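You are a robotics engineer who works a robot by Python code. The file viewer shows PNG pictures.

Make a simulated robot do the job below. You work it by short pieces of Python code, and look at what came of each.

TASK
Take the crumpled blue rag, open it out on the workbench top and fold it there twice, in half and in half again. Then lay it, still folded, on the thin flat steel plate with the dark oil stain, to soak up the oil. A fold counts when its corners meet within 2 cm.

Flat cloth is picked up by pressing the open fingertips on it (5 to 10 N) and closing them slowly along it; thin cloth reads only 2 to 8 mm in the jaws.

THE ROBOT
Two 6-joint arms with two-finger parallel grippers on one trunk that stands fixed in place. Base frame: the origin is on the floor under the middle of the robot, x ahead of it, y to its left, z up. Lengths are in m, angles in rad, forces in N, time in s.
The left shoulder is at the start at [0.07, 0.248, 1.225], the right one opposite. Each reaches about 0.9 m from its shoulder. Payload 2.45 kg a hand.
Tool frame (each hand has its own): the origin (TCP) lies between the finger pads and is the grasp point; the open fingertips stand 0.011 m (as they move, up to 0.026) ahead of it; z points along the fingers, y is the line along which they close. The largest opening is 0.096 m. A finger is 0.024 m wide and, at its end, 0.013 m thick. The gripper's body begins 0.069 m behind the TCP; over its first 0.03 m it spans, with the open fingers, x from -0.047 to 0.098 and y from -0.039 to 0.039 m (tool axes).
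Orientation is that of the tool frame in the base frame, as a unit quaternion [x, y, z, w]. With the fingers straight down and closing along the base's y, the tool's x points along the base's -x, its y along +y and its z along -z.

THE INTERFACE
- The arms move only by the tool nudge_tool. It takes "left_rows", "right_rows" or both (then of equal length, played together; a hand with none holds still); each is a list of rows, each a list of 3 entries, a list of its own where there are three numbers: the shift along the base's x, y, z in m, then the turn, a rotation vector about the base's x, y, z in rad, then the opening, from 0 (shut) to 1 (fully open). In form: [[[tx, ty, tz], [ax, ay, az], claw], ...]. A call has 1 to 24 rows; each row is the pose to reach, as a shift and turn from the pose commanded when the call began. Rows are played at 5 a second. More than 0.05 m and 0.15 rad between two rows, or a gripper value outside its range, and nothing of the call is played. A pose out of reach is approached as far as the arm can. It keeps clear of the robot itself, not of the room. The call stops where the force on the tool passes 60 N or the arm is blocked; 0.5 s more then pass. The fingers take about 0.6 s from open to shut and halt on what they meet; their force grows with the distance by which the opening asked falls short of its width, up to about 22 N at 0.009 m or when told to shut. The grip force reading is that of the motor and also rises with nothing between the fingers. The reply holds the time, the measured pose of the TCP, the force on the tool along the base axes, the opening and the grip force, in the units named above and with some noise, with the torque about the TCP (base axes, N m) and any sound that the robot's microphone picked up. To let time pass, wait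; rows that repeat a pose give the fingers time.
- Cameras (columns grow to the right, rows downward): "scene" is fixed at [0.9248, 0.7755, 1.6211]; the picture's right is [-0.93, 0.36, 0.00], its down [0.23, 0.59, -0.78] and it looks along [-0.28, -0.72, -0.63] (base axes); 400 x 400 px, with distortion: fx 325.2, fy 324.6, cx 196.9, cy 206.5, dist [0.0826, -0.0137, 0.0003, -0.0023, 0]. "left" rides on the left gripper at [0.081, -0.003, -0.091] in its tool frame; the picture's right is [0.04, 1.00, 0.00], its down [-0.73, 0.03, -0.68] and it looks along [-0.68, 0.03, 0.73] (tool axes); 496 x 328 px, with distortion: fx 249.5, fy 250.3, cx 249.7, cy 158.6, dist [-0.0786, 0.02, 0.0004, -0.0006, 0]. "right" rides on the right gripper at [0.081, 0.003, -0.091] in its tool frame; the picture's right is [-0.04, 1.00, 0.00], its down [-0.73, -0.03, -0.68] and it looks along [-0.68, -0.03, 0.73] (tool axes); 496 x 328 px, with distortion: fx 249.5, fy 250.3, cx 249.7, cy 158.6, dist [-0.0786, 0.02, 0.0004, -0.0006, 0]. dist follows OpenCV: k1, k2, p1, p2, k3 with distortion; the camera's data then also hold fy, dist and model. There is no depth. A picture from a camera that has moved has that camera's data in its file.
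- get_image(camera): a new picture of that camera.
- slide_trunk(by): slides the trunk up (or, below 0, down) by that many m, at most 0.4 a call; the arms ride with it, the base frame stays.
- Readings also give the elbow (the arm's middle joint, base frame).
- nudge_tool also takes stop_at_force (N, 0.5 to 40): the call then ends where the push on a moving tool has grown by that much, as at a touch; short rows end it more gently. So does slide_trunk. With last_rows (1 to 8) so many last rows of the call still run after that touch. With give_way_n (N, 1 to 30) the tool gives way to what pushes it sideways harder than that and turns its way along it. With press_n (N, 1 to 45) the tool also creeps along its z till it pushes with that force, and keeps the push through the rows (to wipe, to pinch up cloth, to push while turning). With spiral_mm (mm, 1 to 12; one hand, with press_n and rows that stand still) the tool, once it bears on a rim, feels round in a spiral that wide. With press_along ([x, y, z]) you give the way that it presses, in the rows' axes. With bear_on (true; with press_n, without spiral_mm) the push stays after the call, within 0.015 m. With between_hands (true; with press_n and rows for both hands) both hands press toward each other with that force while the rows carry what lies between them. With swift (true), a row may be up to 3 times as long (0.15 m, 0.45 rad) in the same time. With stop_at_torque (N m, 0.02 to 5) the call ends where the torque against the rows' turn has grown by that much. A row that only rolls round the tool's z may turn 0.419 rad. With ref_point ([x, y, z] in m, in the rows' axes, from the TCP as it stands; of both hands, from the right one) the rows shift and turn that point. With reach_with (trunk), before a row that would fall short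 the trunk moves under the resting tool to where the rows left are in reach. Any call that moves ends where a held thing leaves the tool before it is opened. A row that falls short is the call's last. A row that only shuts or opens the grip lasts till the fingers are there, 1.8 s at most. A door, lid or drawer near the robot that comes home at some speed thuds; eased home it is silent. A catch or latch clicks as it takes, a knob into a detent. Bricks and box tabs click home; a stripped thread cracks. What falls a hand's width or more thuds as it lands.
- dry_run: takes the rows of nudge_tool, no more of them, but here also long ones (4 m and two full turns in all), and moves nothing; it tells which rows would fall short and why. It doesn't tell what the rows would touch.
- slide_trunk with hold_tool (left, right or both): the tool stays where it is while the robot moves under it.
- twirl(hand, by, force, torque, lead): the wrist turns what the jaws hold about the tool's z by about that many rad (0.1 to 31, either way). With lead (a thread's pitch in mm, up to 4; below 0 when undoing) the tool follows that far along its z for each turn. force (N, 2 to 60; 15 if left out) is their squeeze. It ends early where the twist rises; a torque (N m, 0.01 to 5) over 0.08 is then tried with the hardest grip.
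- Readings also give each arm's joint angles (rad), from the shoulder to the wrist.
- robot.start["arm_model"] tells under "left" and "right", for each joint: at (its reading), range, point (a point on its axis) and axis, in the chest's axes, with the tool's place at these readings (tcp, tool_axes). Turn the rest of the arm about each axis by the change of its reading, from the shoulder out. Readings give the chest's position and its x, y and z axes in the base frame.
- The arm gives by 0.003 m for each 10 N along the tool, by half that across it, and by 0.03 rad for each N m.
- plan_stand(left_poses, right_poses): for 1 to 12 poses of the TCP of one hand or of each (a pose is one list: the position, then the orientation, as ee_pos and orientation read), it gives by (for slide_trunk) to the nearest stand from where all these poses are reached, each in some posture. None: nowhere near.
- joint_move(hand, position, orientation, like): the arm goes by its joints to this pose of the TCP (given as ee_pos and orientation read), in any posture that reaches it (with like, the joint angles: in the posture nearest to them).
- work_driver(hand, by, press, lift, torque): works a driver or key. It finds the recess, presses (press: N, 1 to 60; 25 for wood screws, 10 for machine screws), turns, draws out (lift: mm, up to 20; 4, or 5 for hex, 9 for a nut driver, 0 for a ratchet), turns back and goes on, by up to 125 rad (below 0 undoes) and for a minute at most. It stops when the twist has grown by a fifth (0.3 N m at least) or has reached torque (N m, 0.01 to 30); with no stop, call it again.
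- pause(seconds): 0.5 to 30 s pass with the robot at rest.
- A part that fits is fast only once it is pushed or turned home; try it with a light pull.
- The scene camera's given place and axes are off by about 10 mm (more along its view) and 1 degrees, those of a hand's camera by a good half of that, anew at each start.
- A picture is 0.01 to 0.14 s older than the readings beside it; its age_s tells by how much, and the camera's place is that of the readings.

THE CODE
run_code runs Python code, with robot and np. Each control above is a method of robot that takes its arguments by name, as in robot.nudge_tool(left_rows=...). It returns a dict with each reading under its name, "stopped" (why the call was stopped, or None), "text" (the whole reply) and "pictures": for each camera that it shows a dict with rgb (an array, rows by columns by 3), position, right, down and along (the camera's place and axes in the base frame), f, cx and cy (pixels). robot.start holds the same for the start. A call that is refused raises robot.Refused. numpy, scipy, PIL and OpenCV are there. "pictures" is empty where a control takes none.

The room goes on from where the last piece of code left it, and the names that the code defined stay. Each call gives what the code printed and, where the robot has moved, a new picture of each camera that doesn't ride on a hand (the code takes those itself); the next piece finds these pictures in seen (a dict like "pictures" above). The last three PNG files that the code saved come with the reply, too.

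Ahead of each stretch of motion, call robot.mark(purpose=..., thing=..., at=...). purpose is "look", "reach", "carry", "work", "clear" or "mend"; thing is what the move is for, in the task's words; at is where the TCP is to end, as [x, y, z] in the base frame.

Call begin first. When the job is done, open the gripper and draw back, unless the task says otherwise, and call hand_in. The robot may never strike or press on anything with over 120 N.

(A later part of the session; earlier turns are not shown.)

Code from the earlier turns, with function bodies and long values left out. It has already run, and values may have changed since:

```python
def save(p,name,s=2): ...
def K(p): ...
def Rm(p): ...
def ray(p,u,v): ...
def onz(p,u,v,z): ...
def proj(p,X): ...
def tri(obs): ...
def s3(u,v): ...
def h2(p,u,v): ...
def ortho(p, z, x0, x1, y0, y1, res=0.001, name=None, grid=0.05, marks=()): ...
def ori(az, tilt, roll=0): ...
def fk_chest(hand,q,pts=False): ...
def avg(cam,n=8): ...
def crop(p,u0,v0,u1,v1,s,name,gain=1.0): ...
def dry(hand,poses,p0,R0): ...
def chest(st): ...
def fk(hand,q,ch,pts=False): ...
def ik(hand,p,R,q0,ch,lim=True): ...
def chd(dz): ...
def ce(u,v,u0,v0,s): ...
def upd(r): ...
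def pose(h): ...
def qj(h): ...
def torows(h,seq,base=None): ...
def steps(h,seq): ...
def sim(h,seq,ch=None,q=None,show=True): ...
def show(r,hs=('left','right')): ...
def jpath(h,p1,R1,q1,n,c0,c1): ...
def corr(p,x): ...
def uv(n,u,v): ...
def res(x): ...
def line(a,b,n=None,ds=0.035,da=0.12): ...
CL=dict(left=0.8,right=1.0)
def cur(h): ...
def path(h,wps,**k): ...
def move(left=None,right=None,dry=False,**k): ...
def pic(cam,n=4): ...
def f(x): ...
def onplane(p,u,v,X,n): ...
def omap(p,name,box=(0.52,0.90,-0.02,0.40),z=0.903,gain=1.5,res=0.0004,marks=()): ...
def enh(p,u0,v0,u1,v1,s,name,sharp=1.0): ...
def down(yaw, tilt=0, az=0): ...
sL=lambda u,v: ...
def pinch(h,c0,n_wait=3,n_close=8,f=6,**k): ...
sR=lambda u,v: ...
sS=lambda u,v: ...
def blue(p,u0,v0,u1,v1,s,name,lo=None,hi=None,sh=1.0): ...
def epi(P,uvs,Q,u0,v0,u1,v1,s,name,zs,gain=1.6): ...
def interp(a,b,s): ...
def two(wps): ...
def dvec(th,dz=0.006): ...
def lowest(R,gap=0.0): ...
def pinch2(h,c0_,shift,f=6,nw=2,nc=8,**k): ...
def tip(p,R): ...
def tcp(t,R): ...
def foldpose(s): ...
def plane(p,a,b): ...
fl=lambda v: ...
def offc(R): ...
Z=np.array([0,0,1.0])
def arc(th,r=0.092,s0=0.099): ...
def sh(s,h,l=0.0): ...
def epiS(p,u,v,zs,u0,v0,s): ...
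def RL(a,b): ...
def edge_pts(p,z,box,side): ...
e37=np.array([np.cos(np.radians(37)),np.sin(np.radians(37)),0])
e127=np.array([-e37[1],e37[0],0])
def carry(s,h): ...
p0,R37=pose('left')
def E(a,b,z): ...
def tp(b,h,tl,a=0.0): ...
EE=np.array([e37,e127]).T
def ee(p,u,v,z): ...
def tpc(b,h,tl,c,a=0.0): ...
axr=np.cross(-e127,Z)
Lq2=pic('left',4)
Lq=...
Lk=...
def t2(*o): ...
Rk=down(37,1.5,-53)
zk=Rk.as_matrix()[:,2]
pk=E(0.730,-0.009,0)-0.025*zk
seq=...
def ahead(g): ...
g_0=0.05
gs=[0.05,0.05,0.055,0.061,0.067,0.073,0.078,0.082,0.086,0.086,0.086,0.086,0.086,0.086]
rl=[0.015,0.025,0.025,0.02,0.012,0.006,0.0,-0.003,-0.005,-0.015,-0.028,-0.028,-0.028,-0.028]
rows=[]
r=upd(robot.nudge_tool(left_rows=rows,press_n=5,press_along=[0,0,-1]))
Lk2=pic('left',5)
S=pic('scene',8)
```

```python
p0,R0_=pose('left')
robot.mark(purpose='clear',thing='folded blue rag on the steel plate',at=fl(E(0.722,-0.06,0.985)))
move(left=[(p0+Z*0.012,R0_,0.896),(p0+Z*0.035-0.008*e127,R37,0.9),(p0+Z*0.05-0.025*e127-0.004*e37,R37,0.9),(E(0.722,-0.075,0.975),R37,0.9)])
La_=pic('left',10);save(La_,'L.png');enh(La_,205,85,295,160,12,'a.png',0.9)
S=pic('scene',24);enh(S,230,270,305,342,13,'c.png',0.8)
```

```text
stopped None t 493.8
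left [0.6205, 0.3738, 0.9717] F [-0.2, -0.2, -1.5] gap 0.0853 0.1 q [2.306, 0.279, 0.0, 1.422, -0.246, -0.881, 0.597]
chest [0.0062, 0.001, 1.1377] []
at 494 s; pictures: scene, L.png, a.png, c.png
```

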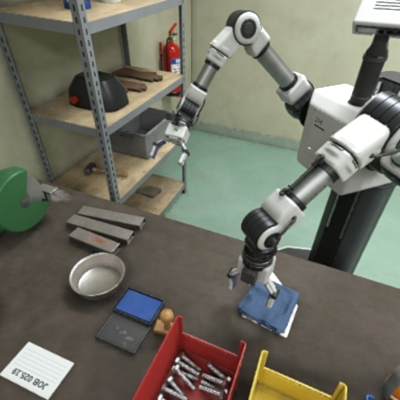

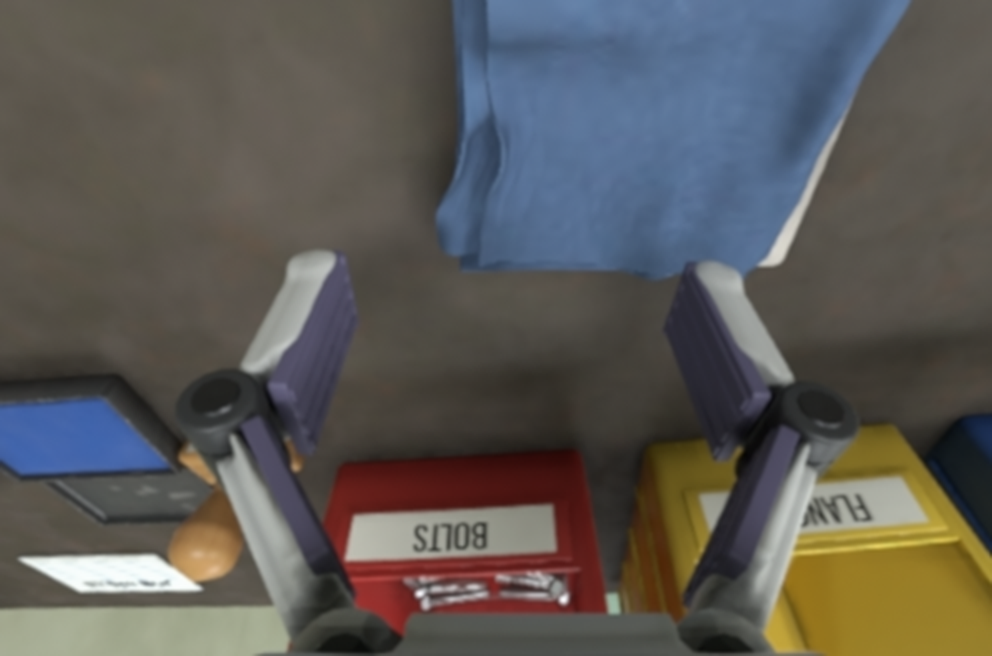

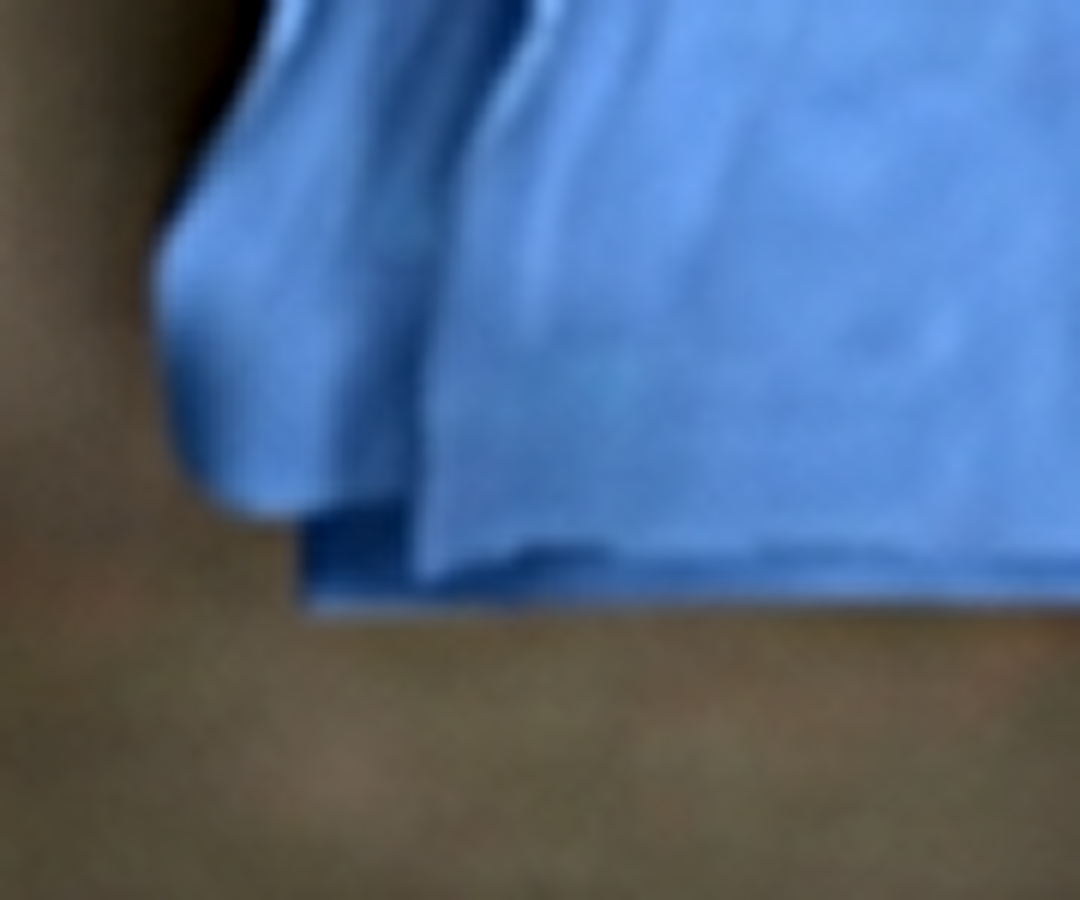

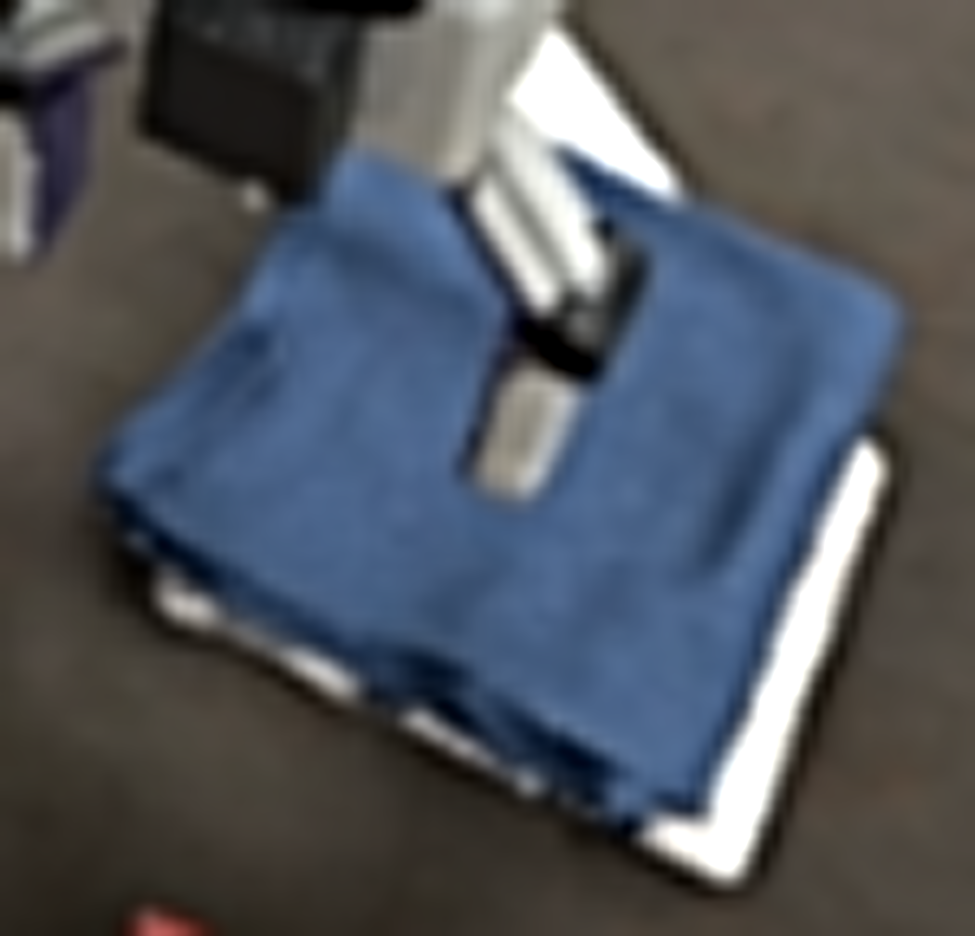

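```python
pl=E(0.722,-0.135,0.965);Rl=down(72,12,72)
seq=path('left',[(pl,Rl,1.0,5)])
if move(left=seq,dry=True):
    robot.mark(purpose='clear',thing='folded blue rag on the steel plate',at=fl(pl))
    move(left=seq)
    Lb_=pic('left',12);save(Lb_,'L.png')
    u,v=proj(Lb_,E(0.74,-0.088,0.91))[0].astype(int);print(u,v)
    enh(Lb_,u-30,v-45,u+45,v+25,13,'a.png',0.9);UB=(u-30,v-45)
    S=pic('scene',30);enh(S,233,296,259,320,38,'c.png',0.9)
```

```text
5 [(np.float64(0.0121), 0.1293)] every row is in reach
stopped None t 495.8
left [0.6575, 0.3288, 0.9679] F [0.1, 0.4, -0.3] gap 0.0944 0.1 q [2.244, 0.084, 0.0, 1.37, -0.342, -0.826, 1.414]
chest [0.0064, 0.0005, 1.1377] []
285 131
at 496 s; pictures: scene, L.png, a.png, c.png
```

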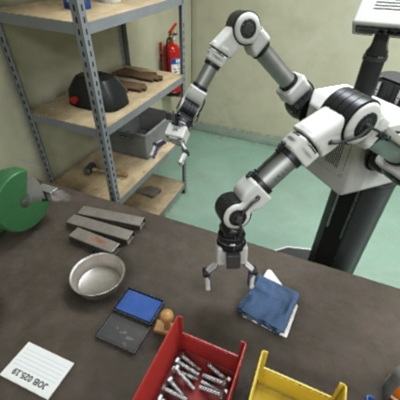

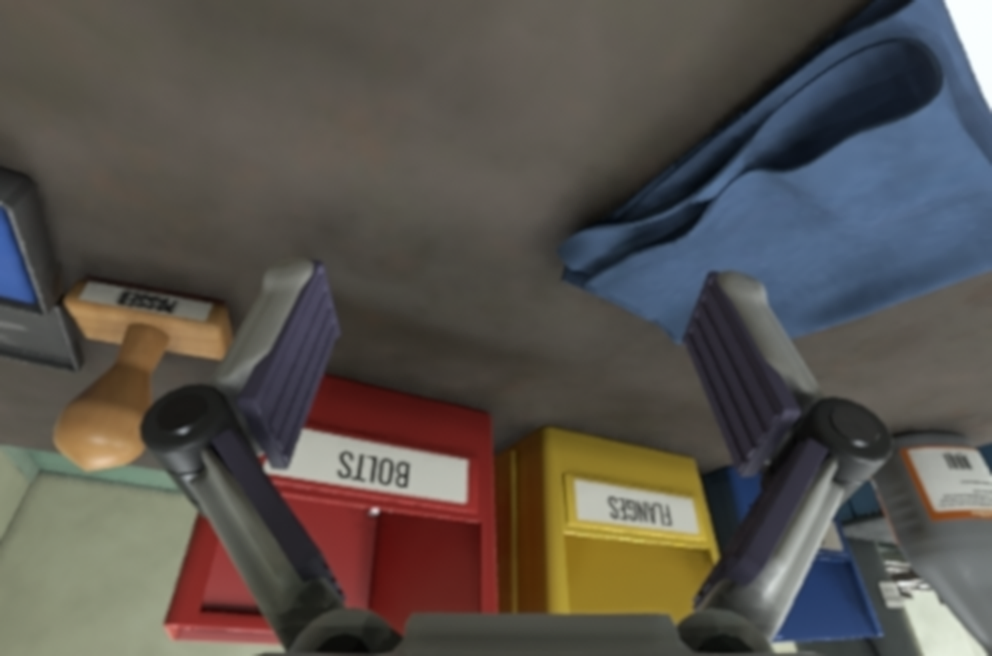

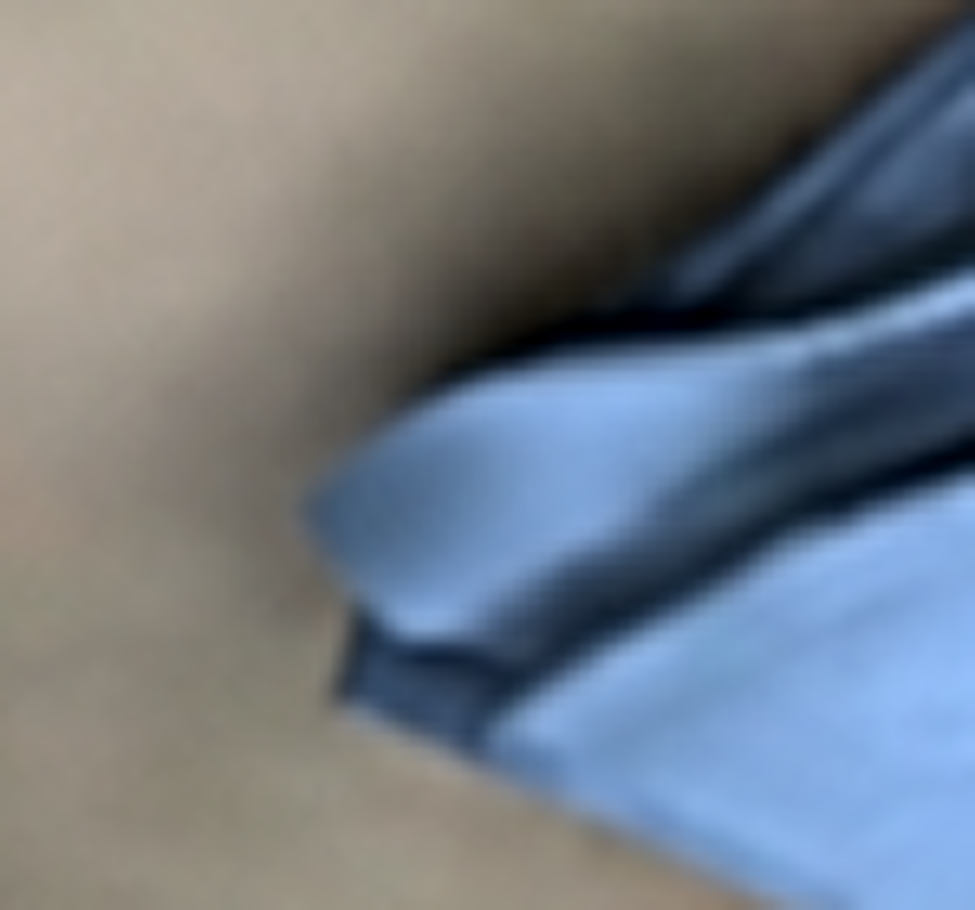

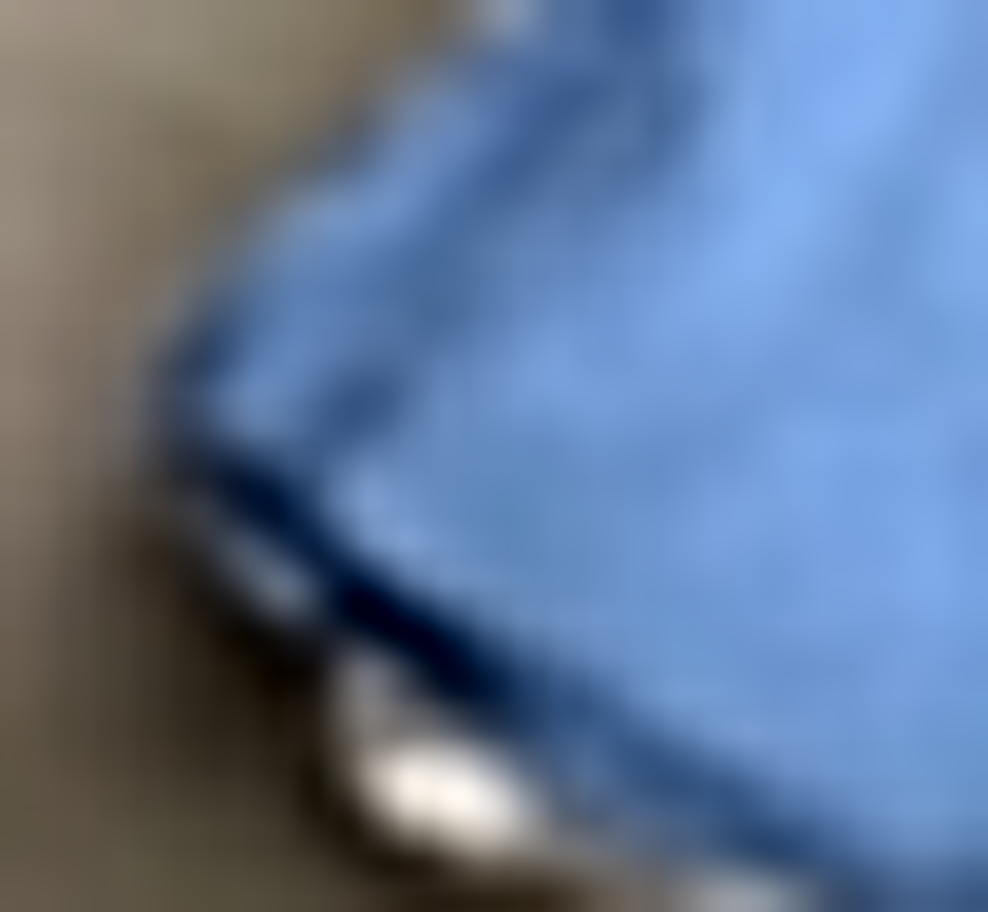

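```python
A_=lambda a:(La_,*ce(*a,205,85,12));B_=lambda a:(Lb_,*ce(*a,*UB,13))
Dp,e=t2(A_((420,582)),B_((485,740)));print('D',Dp,e)
Bp,e=t2(A_((300,612)),B_((338,705)));print('B',Bp,e)
cs=[]
for a in [(160,340),(170,420),(190,480),(220,505)]:
    X,e=t2(A_(a),B_((302,512)));print('c',a,X,e,np.linalg.norm(X-Dp));cs.append(X)
for z in (0.901,0.904): print('T hem',z,[ee(*B_(a),z) for a in [(650,285),(965,10)]])
print('D-B',np.linalg.norm(Dp-Bp))
omap(S,'mS.png',box=(0.46,0.68,0.27,0.49),z=0.908,gain=1.35,res=0.00022,marks=[(0.571,0.378),(0.571,0.345),(0.571,0.412),(0.545,0.378),(0.597,0.378),(0.59,0.357)])
enh(Lb_,270,0,480,160,5,'b.png',0.8)
```

```text
D [ 0.7401 -0.0829  0.9191] [0.0009, 0.0009]
B [ 0.7442 -0.09    0.9172] [0.0007, 0.0007]
c (160, 340) [ 0.7337 -0.0988  0.9112] [0.0029, 0.0029] 0.01887273165177738
c (170, 420) [ 0.7366 -0.098   0.911 ] [0.0006, 0.0006] 0.017489139487121705
c (190, 480) [ 0.7393 -0.0969  0.9103] [0.001, 0.001] 0.016555361669259916
c (220, 505) [ 0.7414 -0.0953  0.9086] [0.0017, 0.0017] 0.016300306745580008
T hem 0.901 [array([ 0.7198, -0.0869]), array([ 0.6968, -0.0879])]
T hem 0.904 [array([ 0.718 , -0.0893]), array([ 0.6956, -0.0903])]
D-B 0.008416056083463318
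at 496 s; pictures: mS.png, b.png
```

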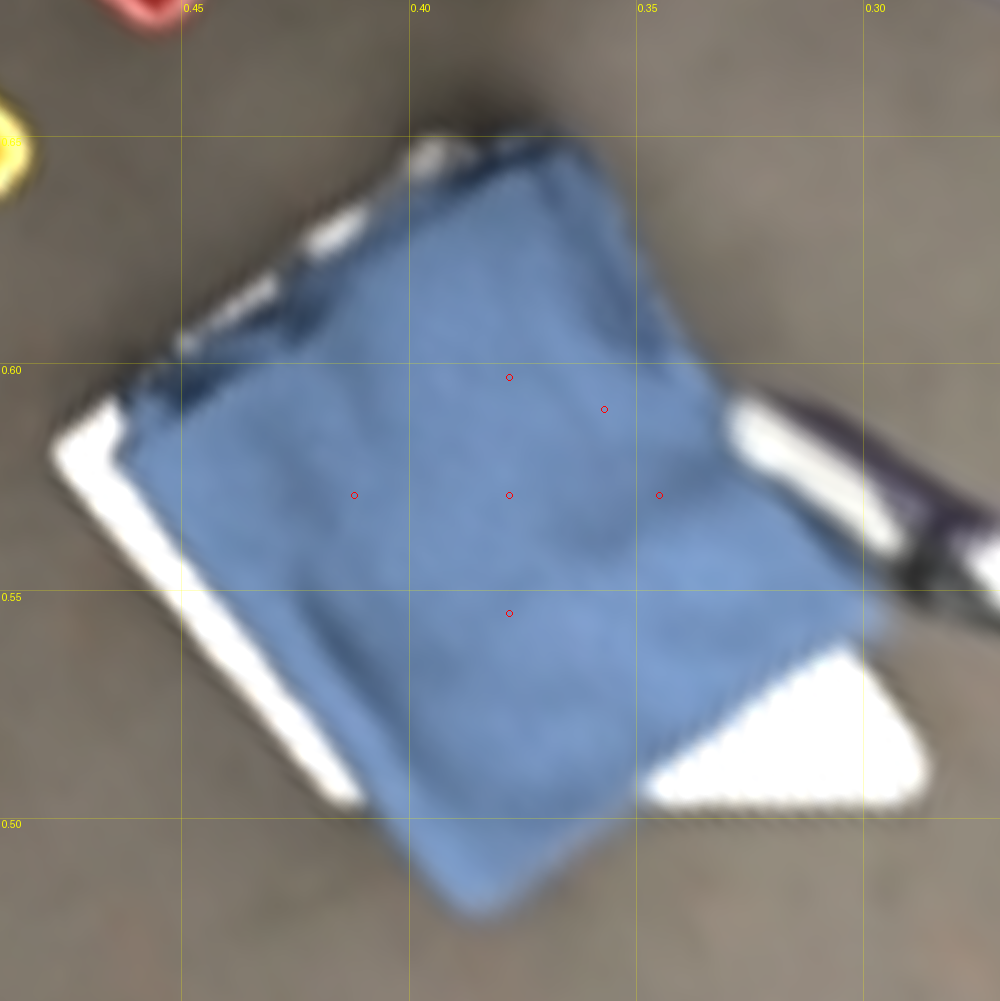

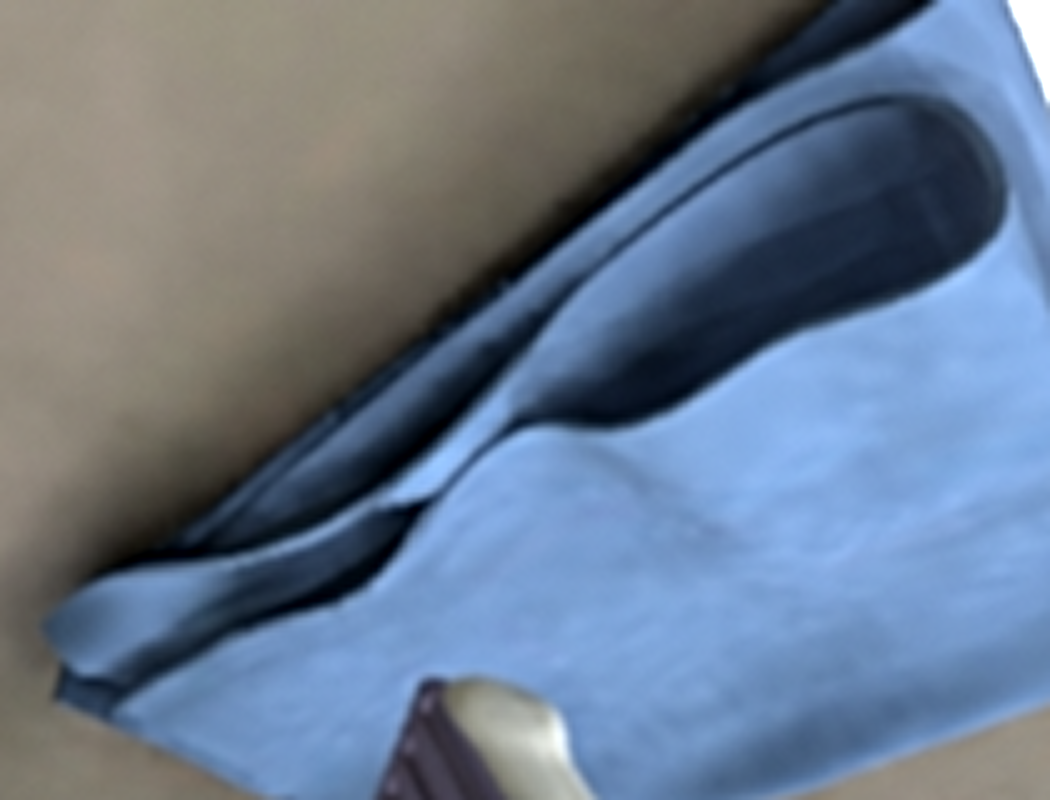

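```python
def onplane(p,u,v,b):
    o,d=ray(p,u,v);t=(b-o@e127)/(d@e127);X=o+d*t;return np.round([*(X@EE),X[2]],4)
for n_,a in [('top tube near',(1005,185)),('top tube top',(900,295)),('top tube bottom',(890,97)),('lower tube top',(930,3)),('lower tube bottom',(835,3)),('valley',(520,428))]:
    print(n_,[onplane(Lb_,*ce(*a,270,0,5),b) for b in (-0.084,-0.092)])
print('lower near edge',[ee(Lb_,*ce(*a,270,0,5),z) for a in [(1005,5),(1049,92)] for z in (0.906,0.91)])
enh(Lb_,390,0,496,100,9,'b.png',0.8)
print(np.round(Lb_['position']@EE,3),Lb_['position'][2])
```

```text
top tube near [array([ 0.628 , -0.084 ,  0.9319]), array([ 0.6291, -0.092 ,  0.9395])]
top tube top [array([ 0.6385, -0.084 ,  0.9359]), array([ 0.6388, -0.092 ,  0.9432])]
top tube bottom [array([ 0.6293, -0.084 ,  0.9138]), array([ 0.6303, -0.092 ,  0.9227])]
lower tube top [array([ 0.6222, -0.084 ,  0.9063]), array([ 0.6238, -0.092 ,  0.9158])]
lower tube bottom [array([ 0.627 , -0.084 ,  0.8969]), array([ 0.6283, -0.092 ,  0.9071])]
valley [array([ 0.6725, -0.084 ,  0.921 ]), array([ 0.6704, -0.092 ,  0.9295])]
lower near edge [array([ 0.6176, -0.0777]), array([ 0.6184, -0.0812]), array([ 0.6176, -0.0645]), array([ 0.6184, -0.0685])]
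[ 0.644 -0.192] 1.0344871451545747
at 496 s; pictures: b.png
```

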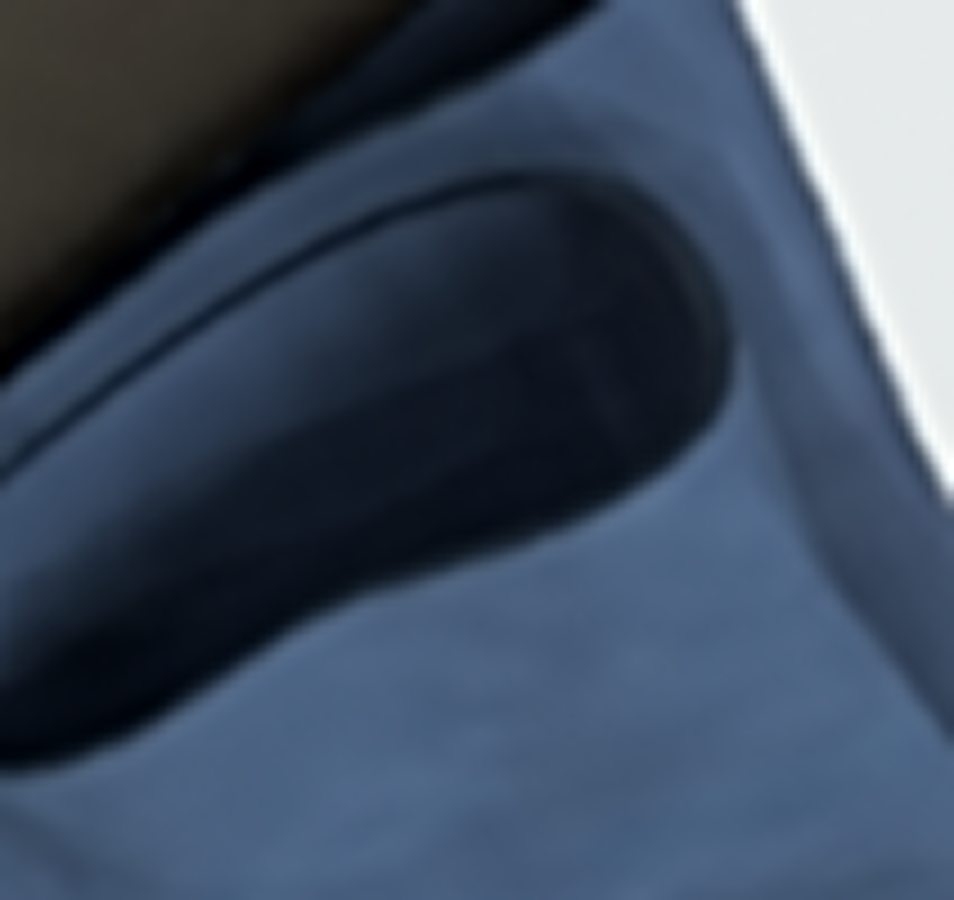

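```python
pw=np.array([0.56,0.25,1.09]);Rw=down(72,8,72)
seq=path('left',[(pose('left')[0]+[-0.008,-0.012,0.03],Rl,1.0,2),(pw,Rw,1.0,6)])
if move(left=seq,dry=True):
    robot.mark(purpose='clear',thing='folded blue rag on the steel plate',at=fl(pw))
    move(left=seq)
    r=upd(robot.pause(seconds=1.5));show(r)
    Lc_=pic('left',12);save(Lc_,'L.png')
    S=pic('scene',16);save(S,'S.png',2.5)
    u,v=proj(Lc_,E(0.74,-0.088,0.912))[0].astype(int);print(u,v)
    enh(Lc_,u-22,v-22,u+28,v+18,20,'a.png',0.9);UC=(u-22,v-22)
    print([np.round((proj(Lc_,E(*x))[0]-UC+.5)*20) for x in (Dp,Bp,cs[1])])
```

```text
8 [(np.float64(0.0241), 0.0116)] every row is in reach
stopped None t 497.9
left [0.5609, 0.2488, 1.0877] F [0.7, -0.5, -0.7] gap 0.0944 0.1 q [2.642, -0.072, 0.0, 1.698, -0.093, -0.899, 1.351]
chest [0.0048, -0.0007, 1.1377] []
stopped None t 499.4
left [0.5609, 0.2496, 1.0862] F [-1.0, 0.2, 1.1] gap 0.0944 0.1 q [2.642, -0.072, 0.0, 1.702, -0.093, -0.899, 1.351]
right [0.6597, -0.1721, 1.0519] F [-0.8, 0.3, -0.2] gap 0.096 0.0 q [2.449, 0.15, 0.0, 1.859, 1.77, -0.646, 0.648]
chest [0.0047, -0.0006, 1.1377] []
217 127
[array([523., 570.]), array([406., 539.]), array([371., 359.])]
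at 499 s; pictures: scene, L.png, S.png, a.png
```

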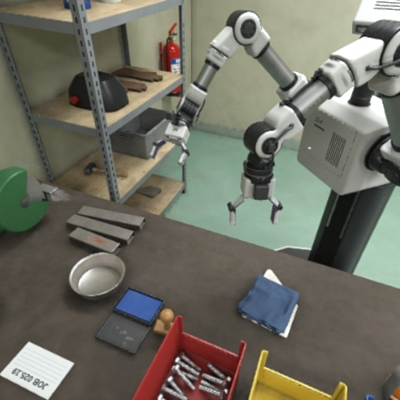

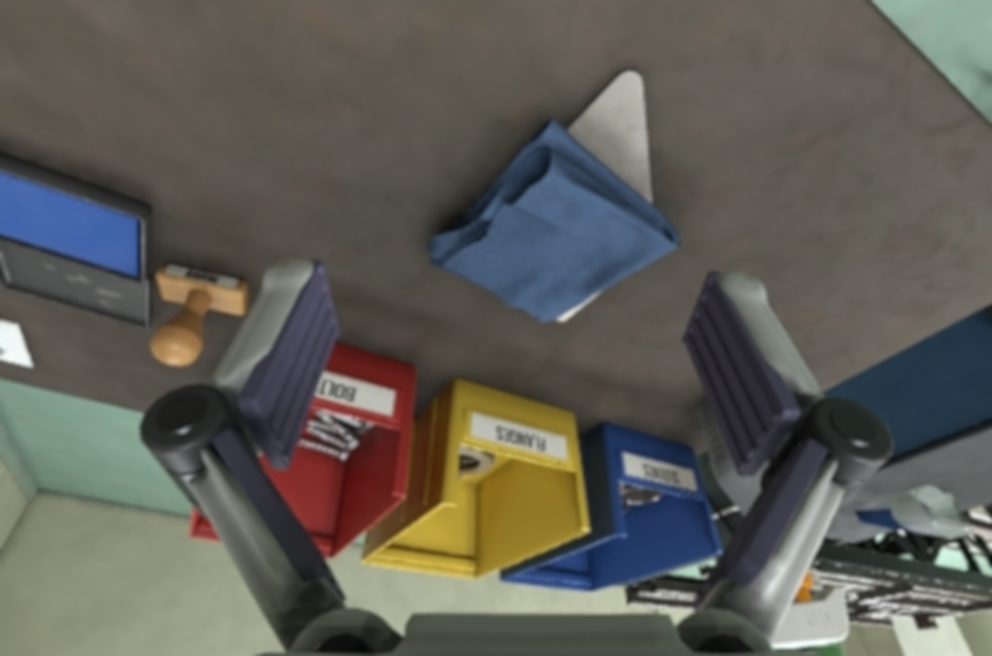

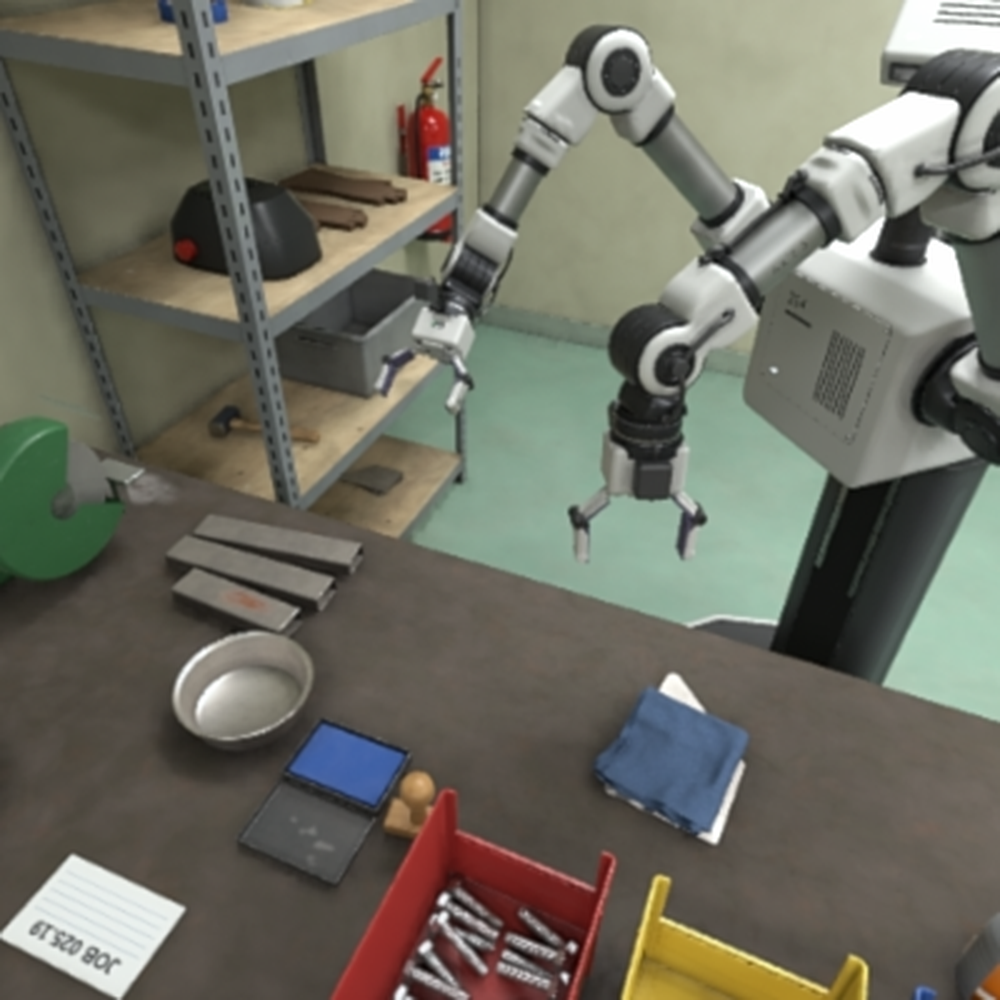

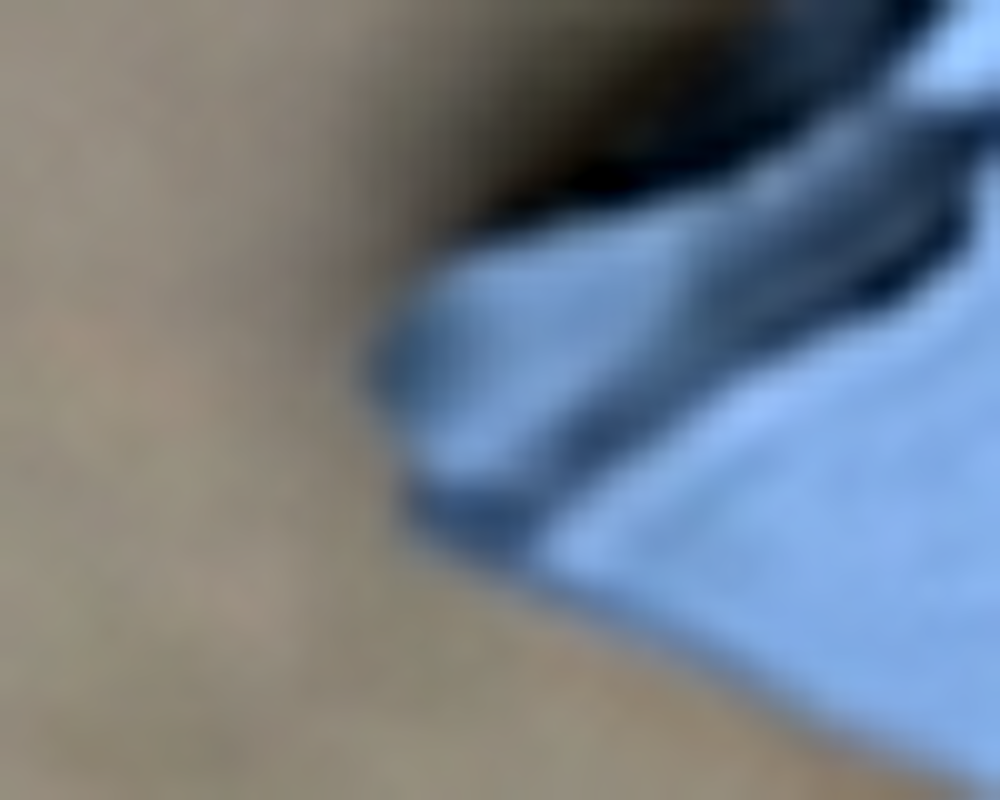

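Request:
hand_in()

```text
Handed in.
```

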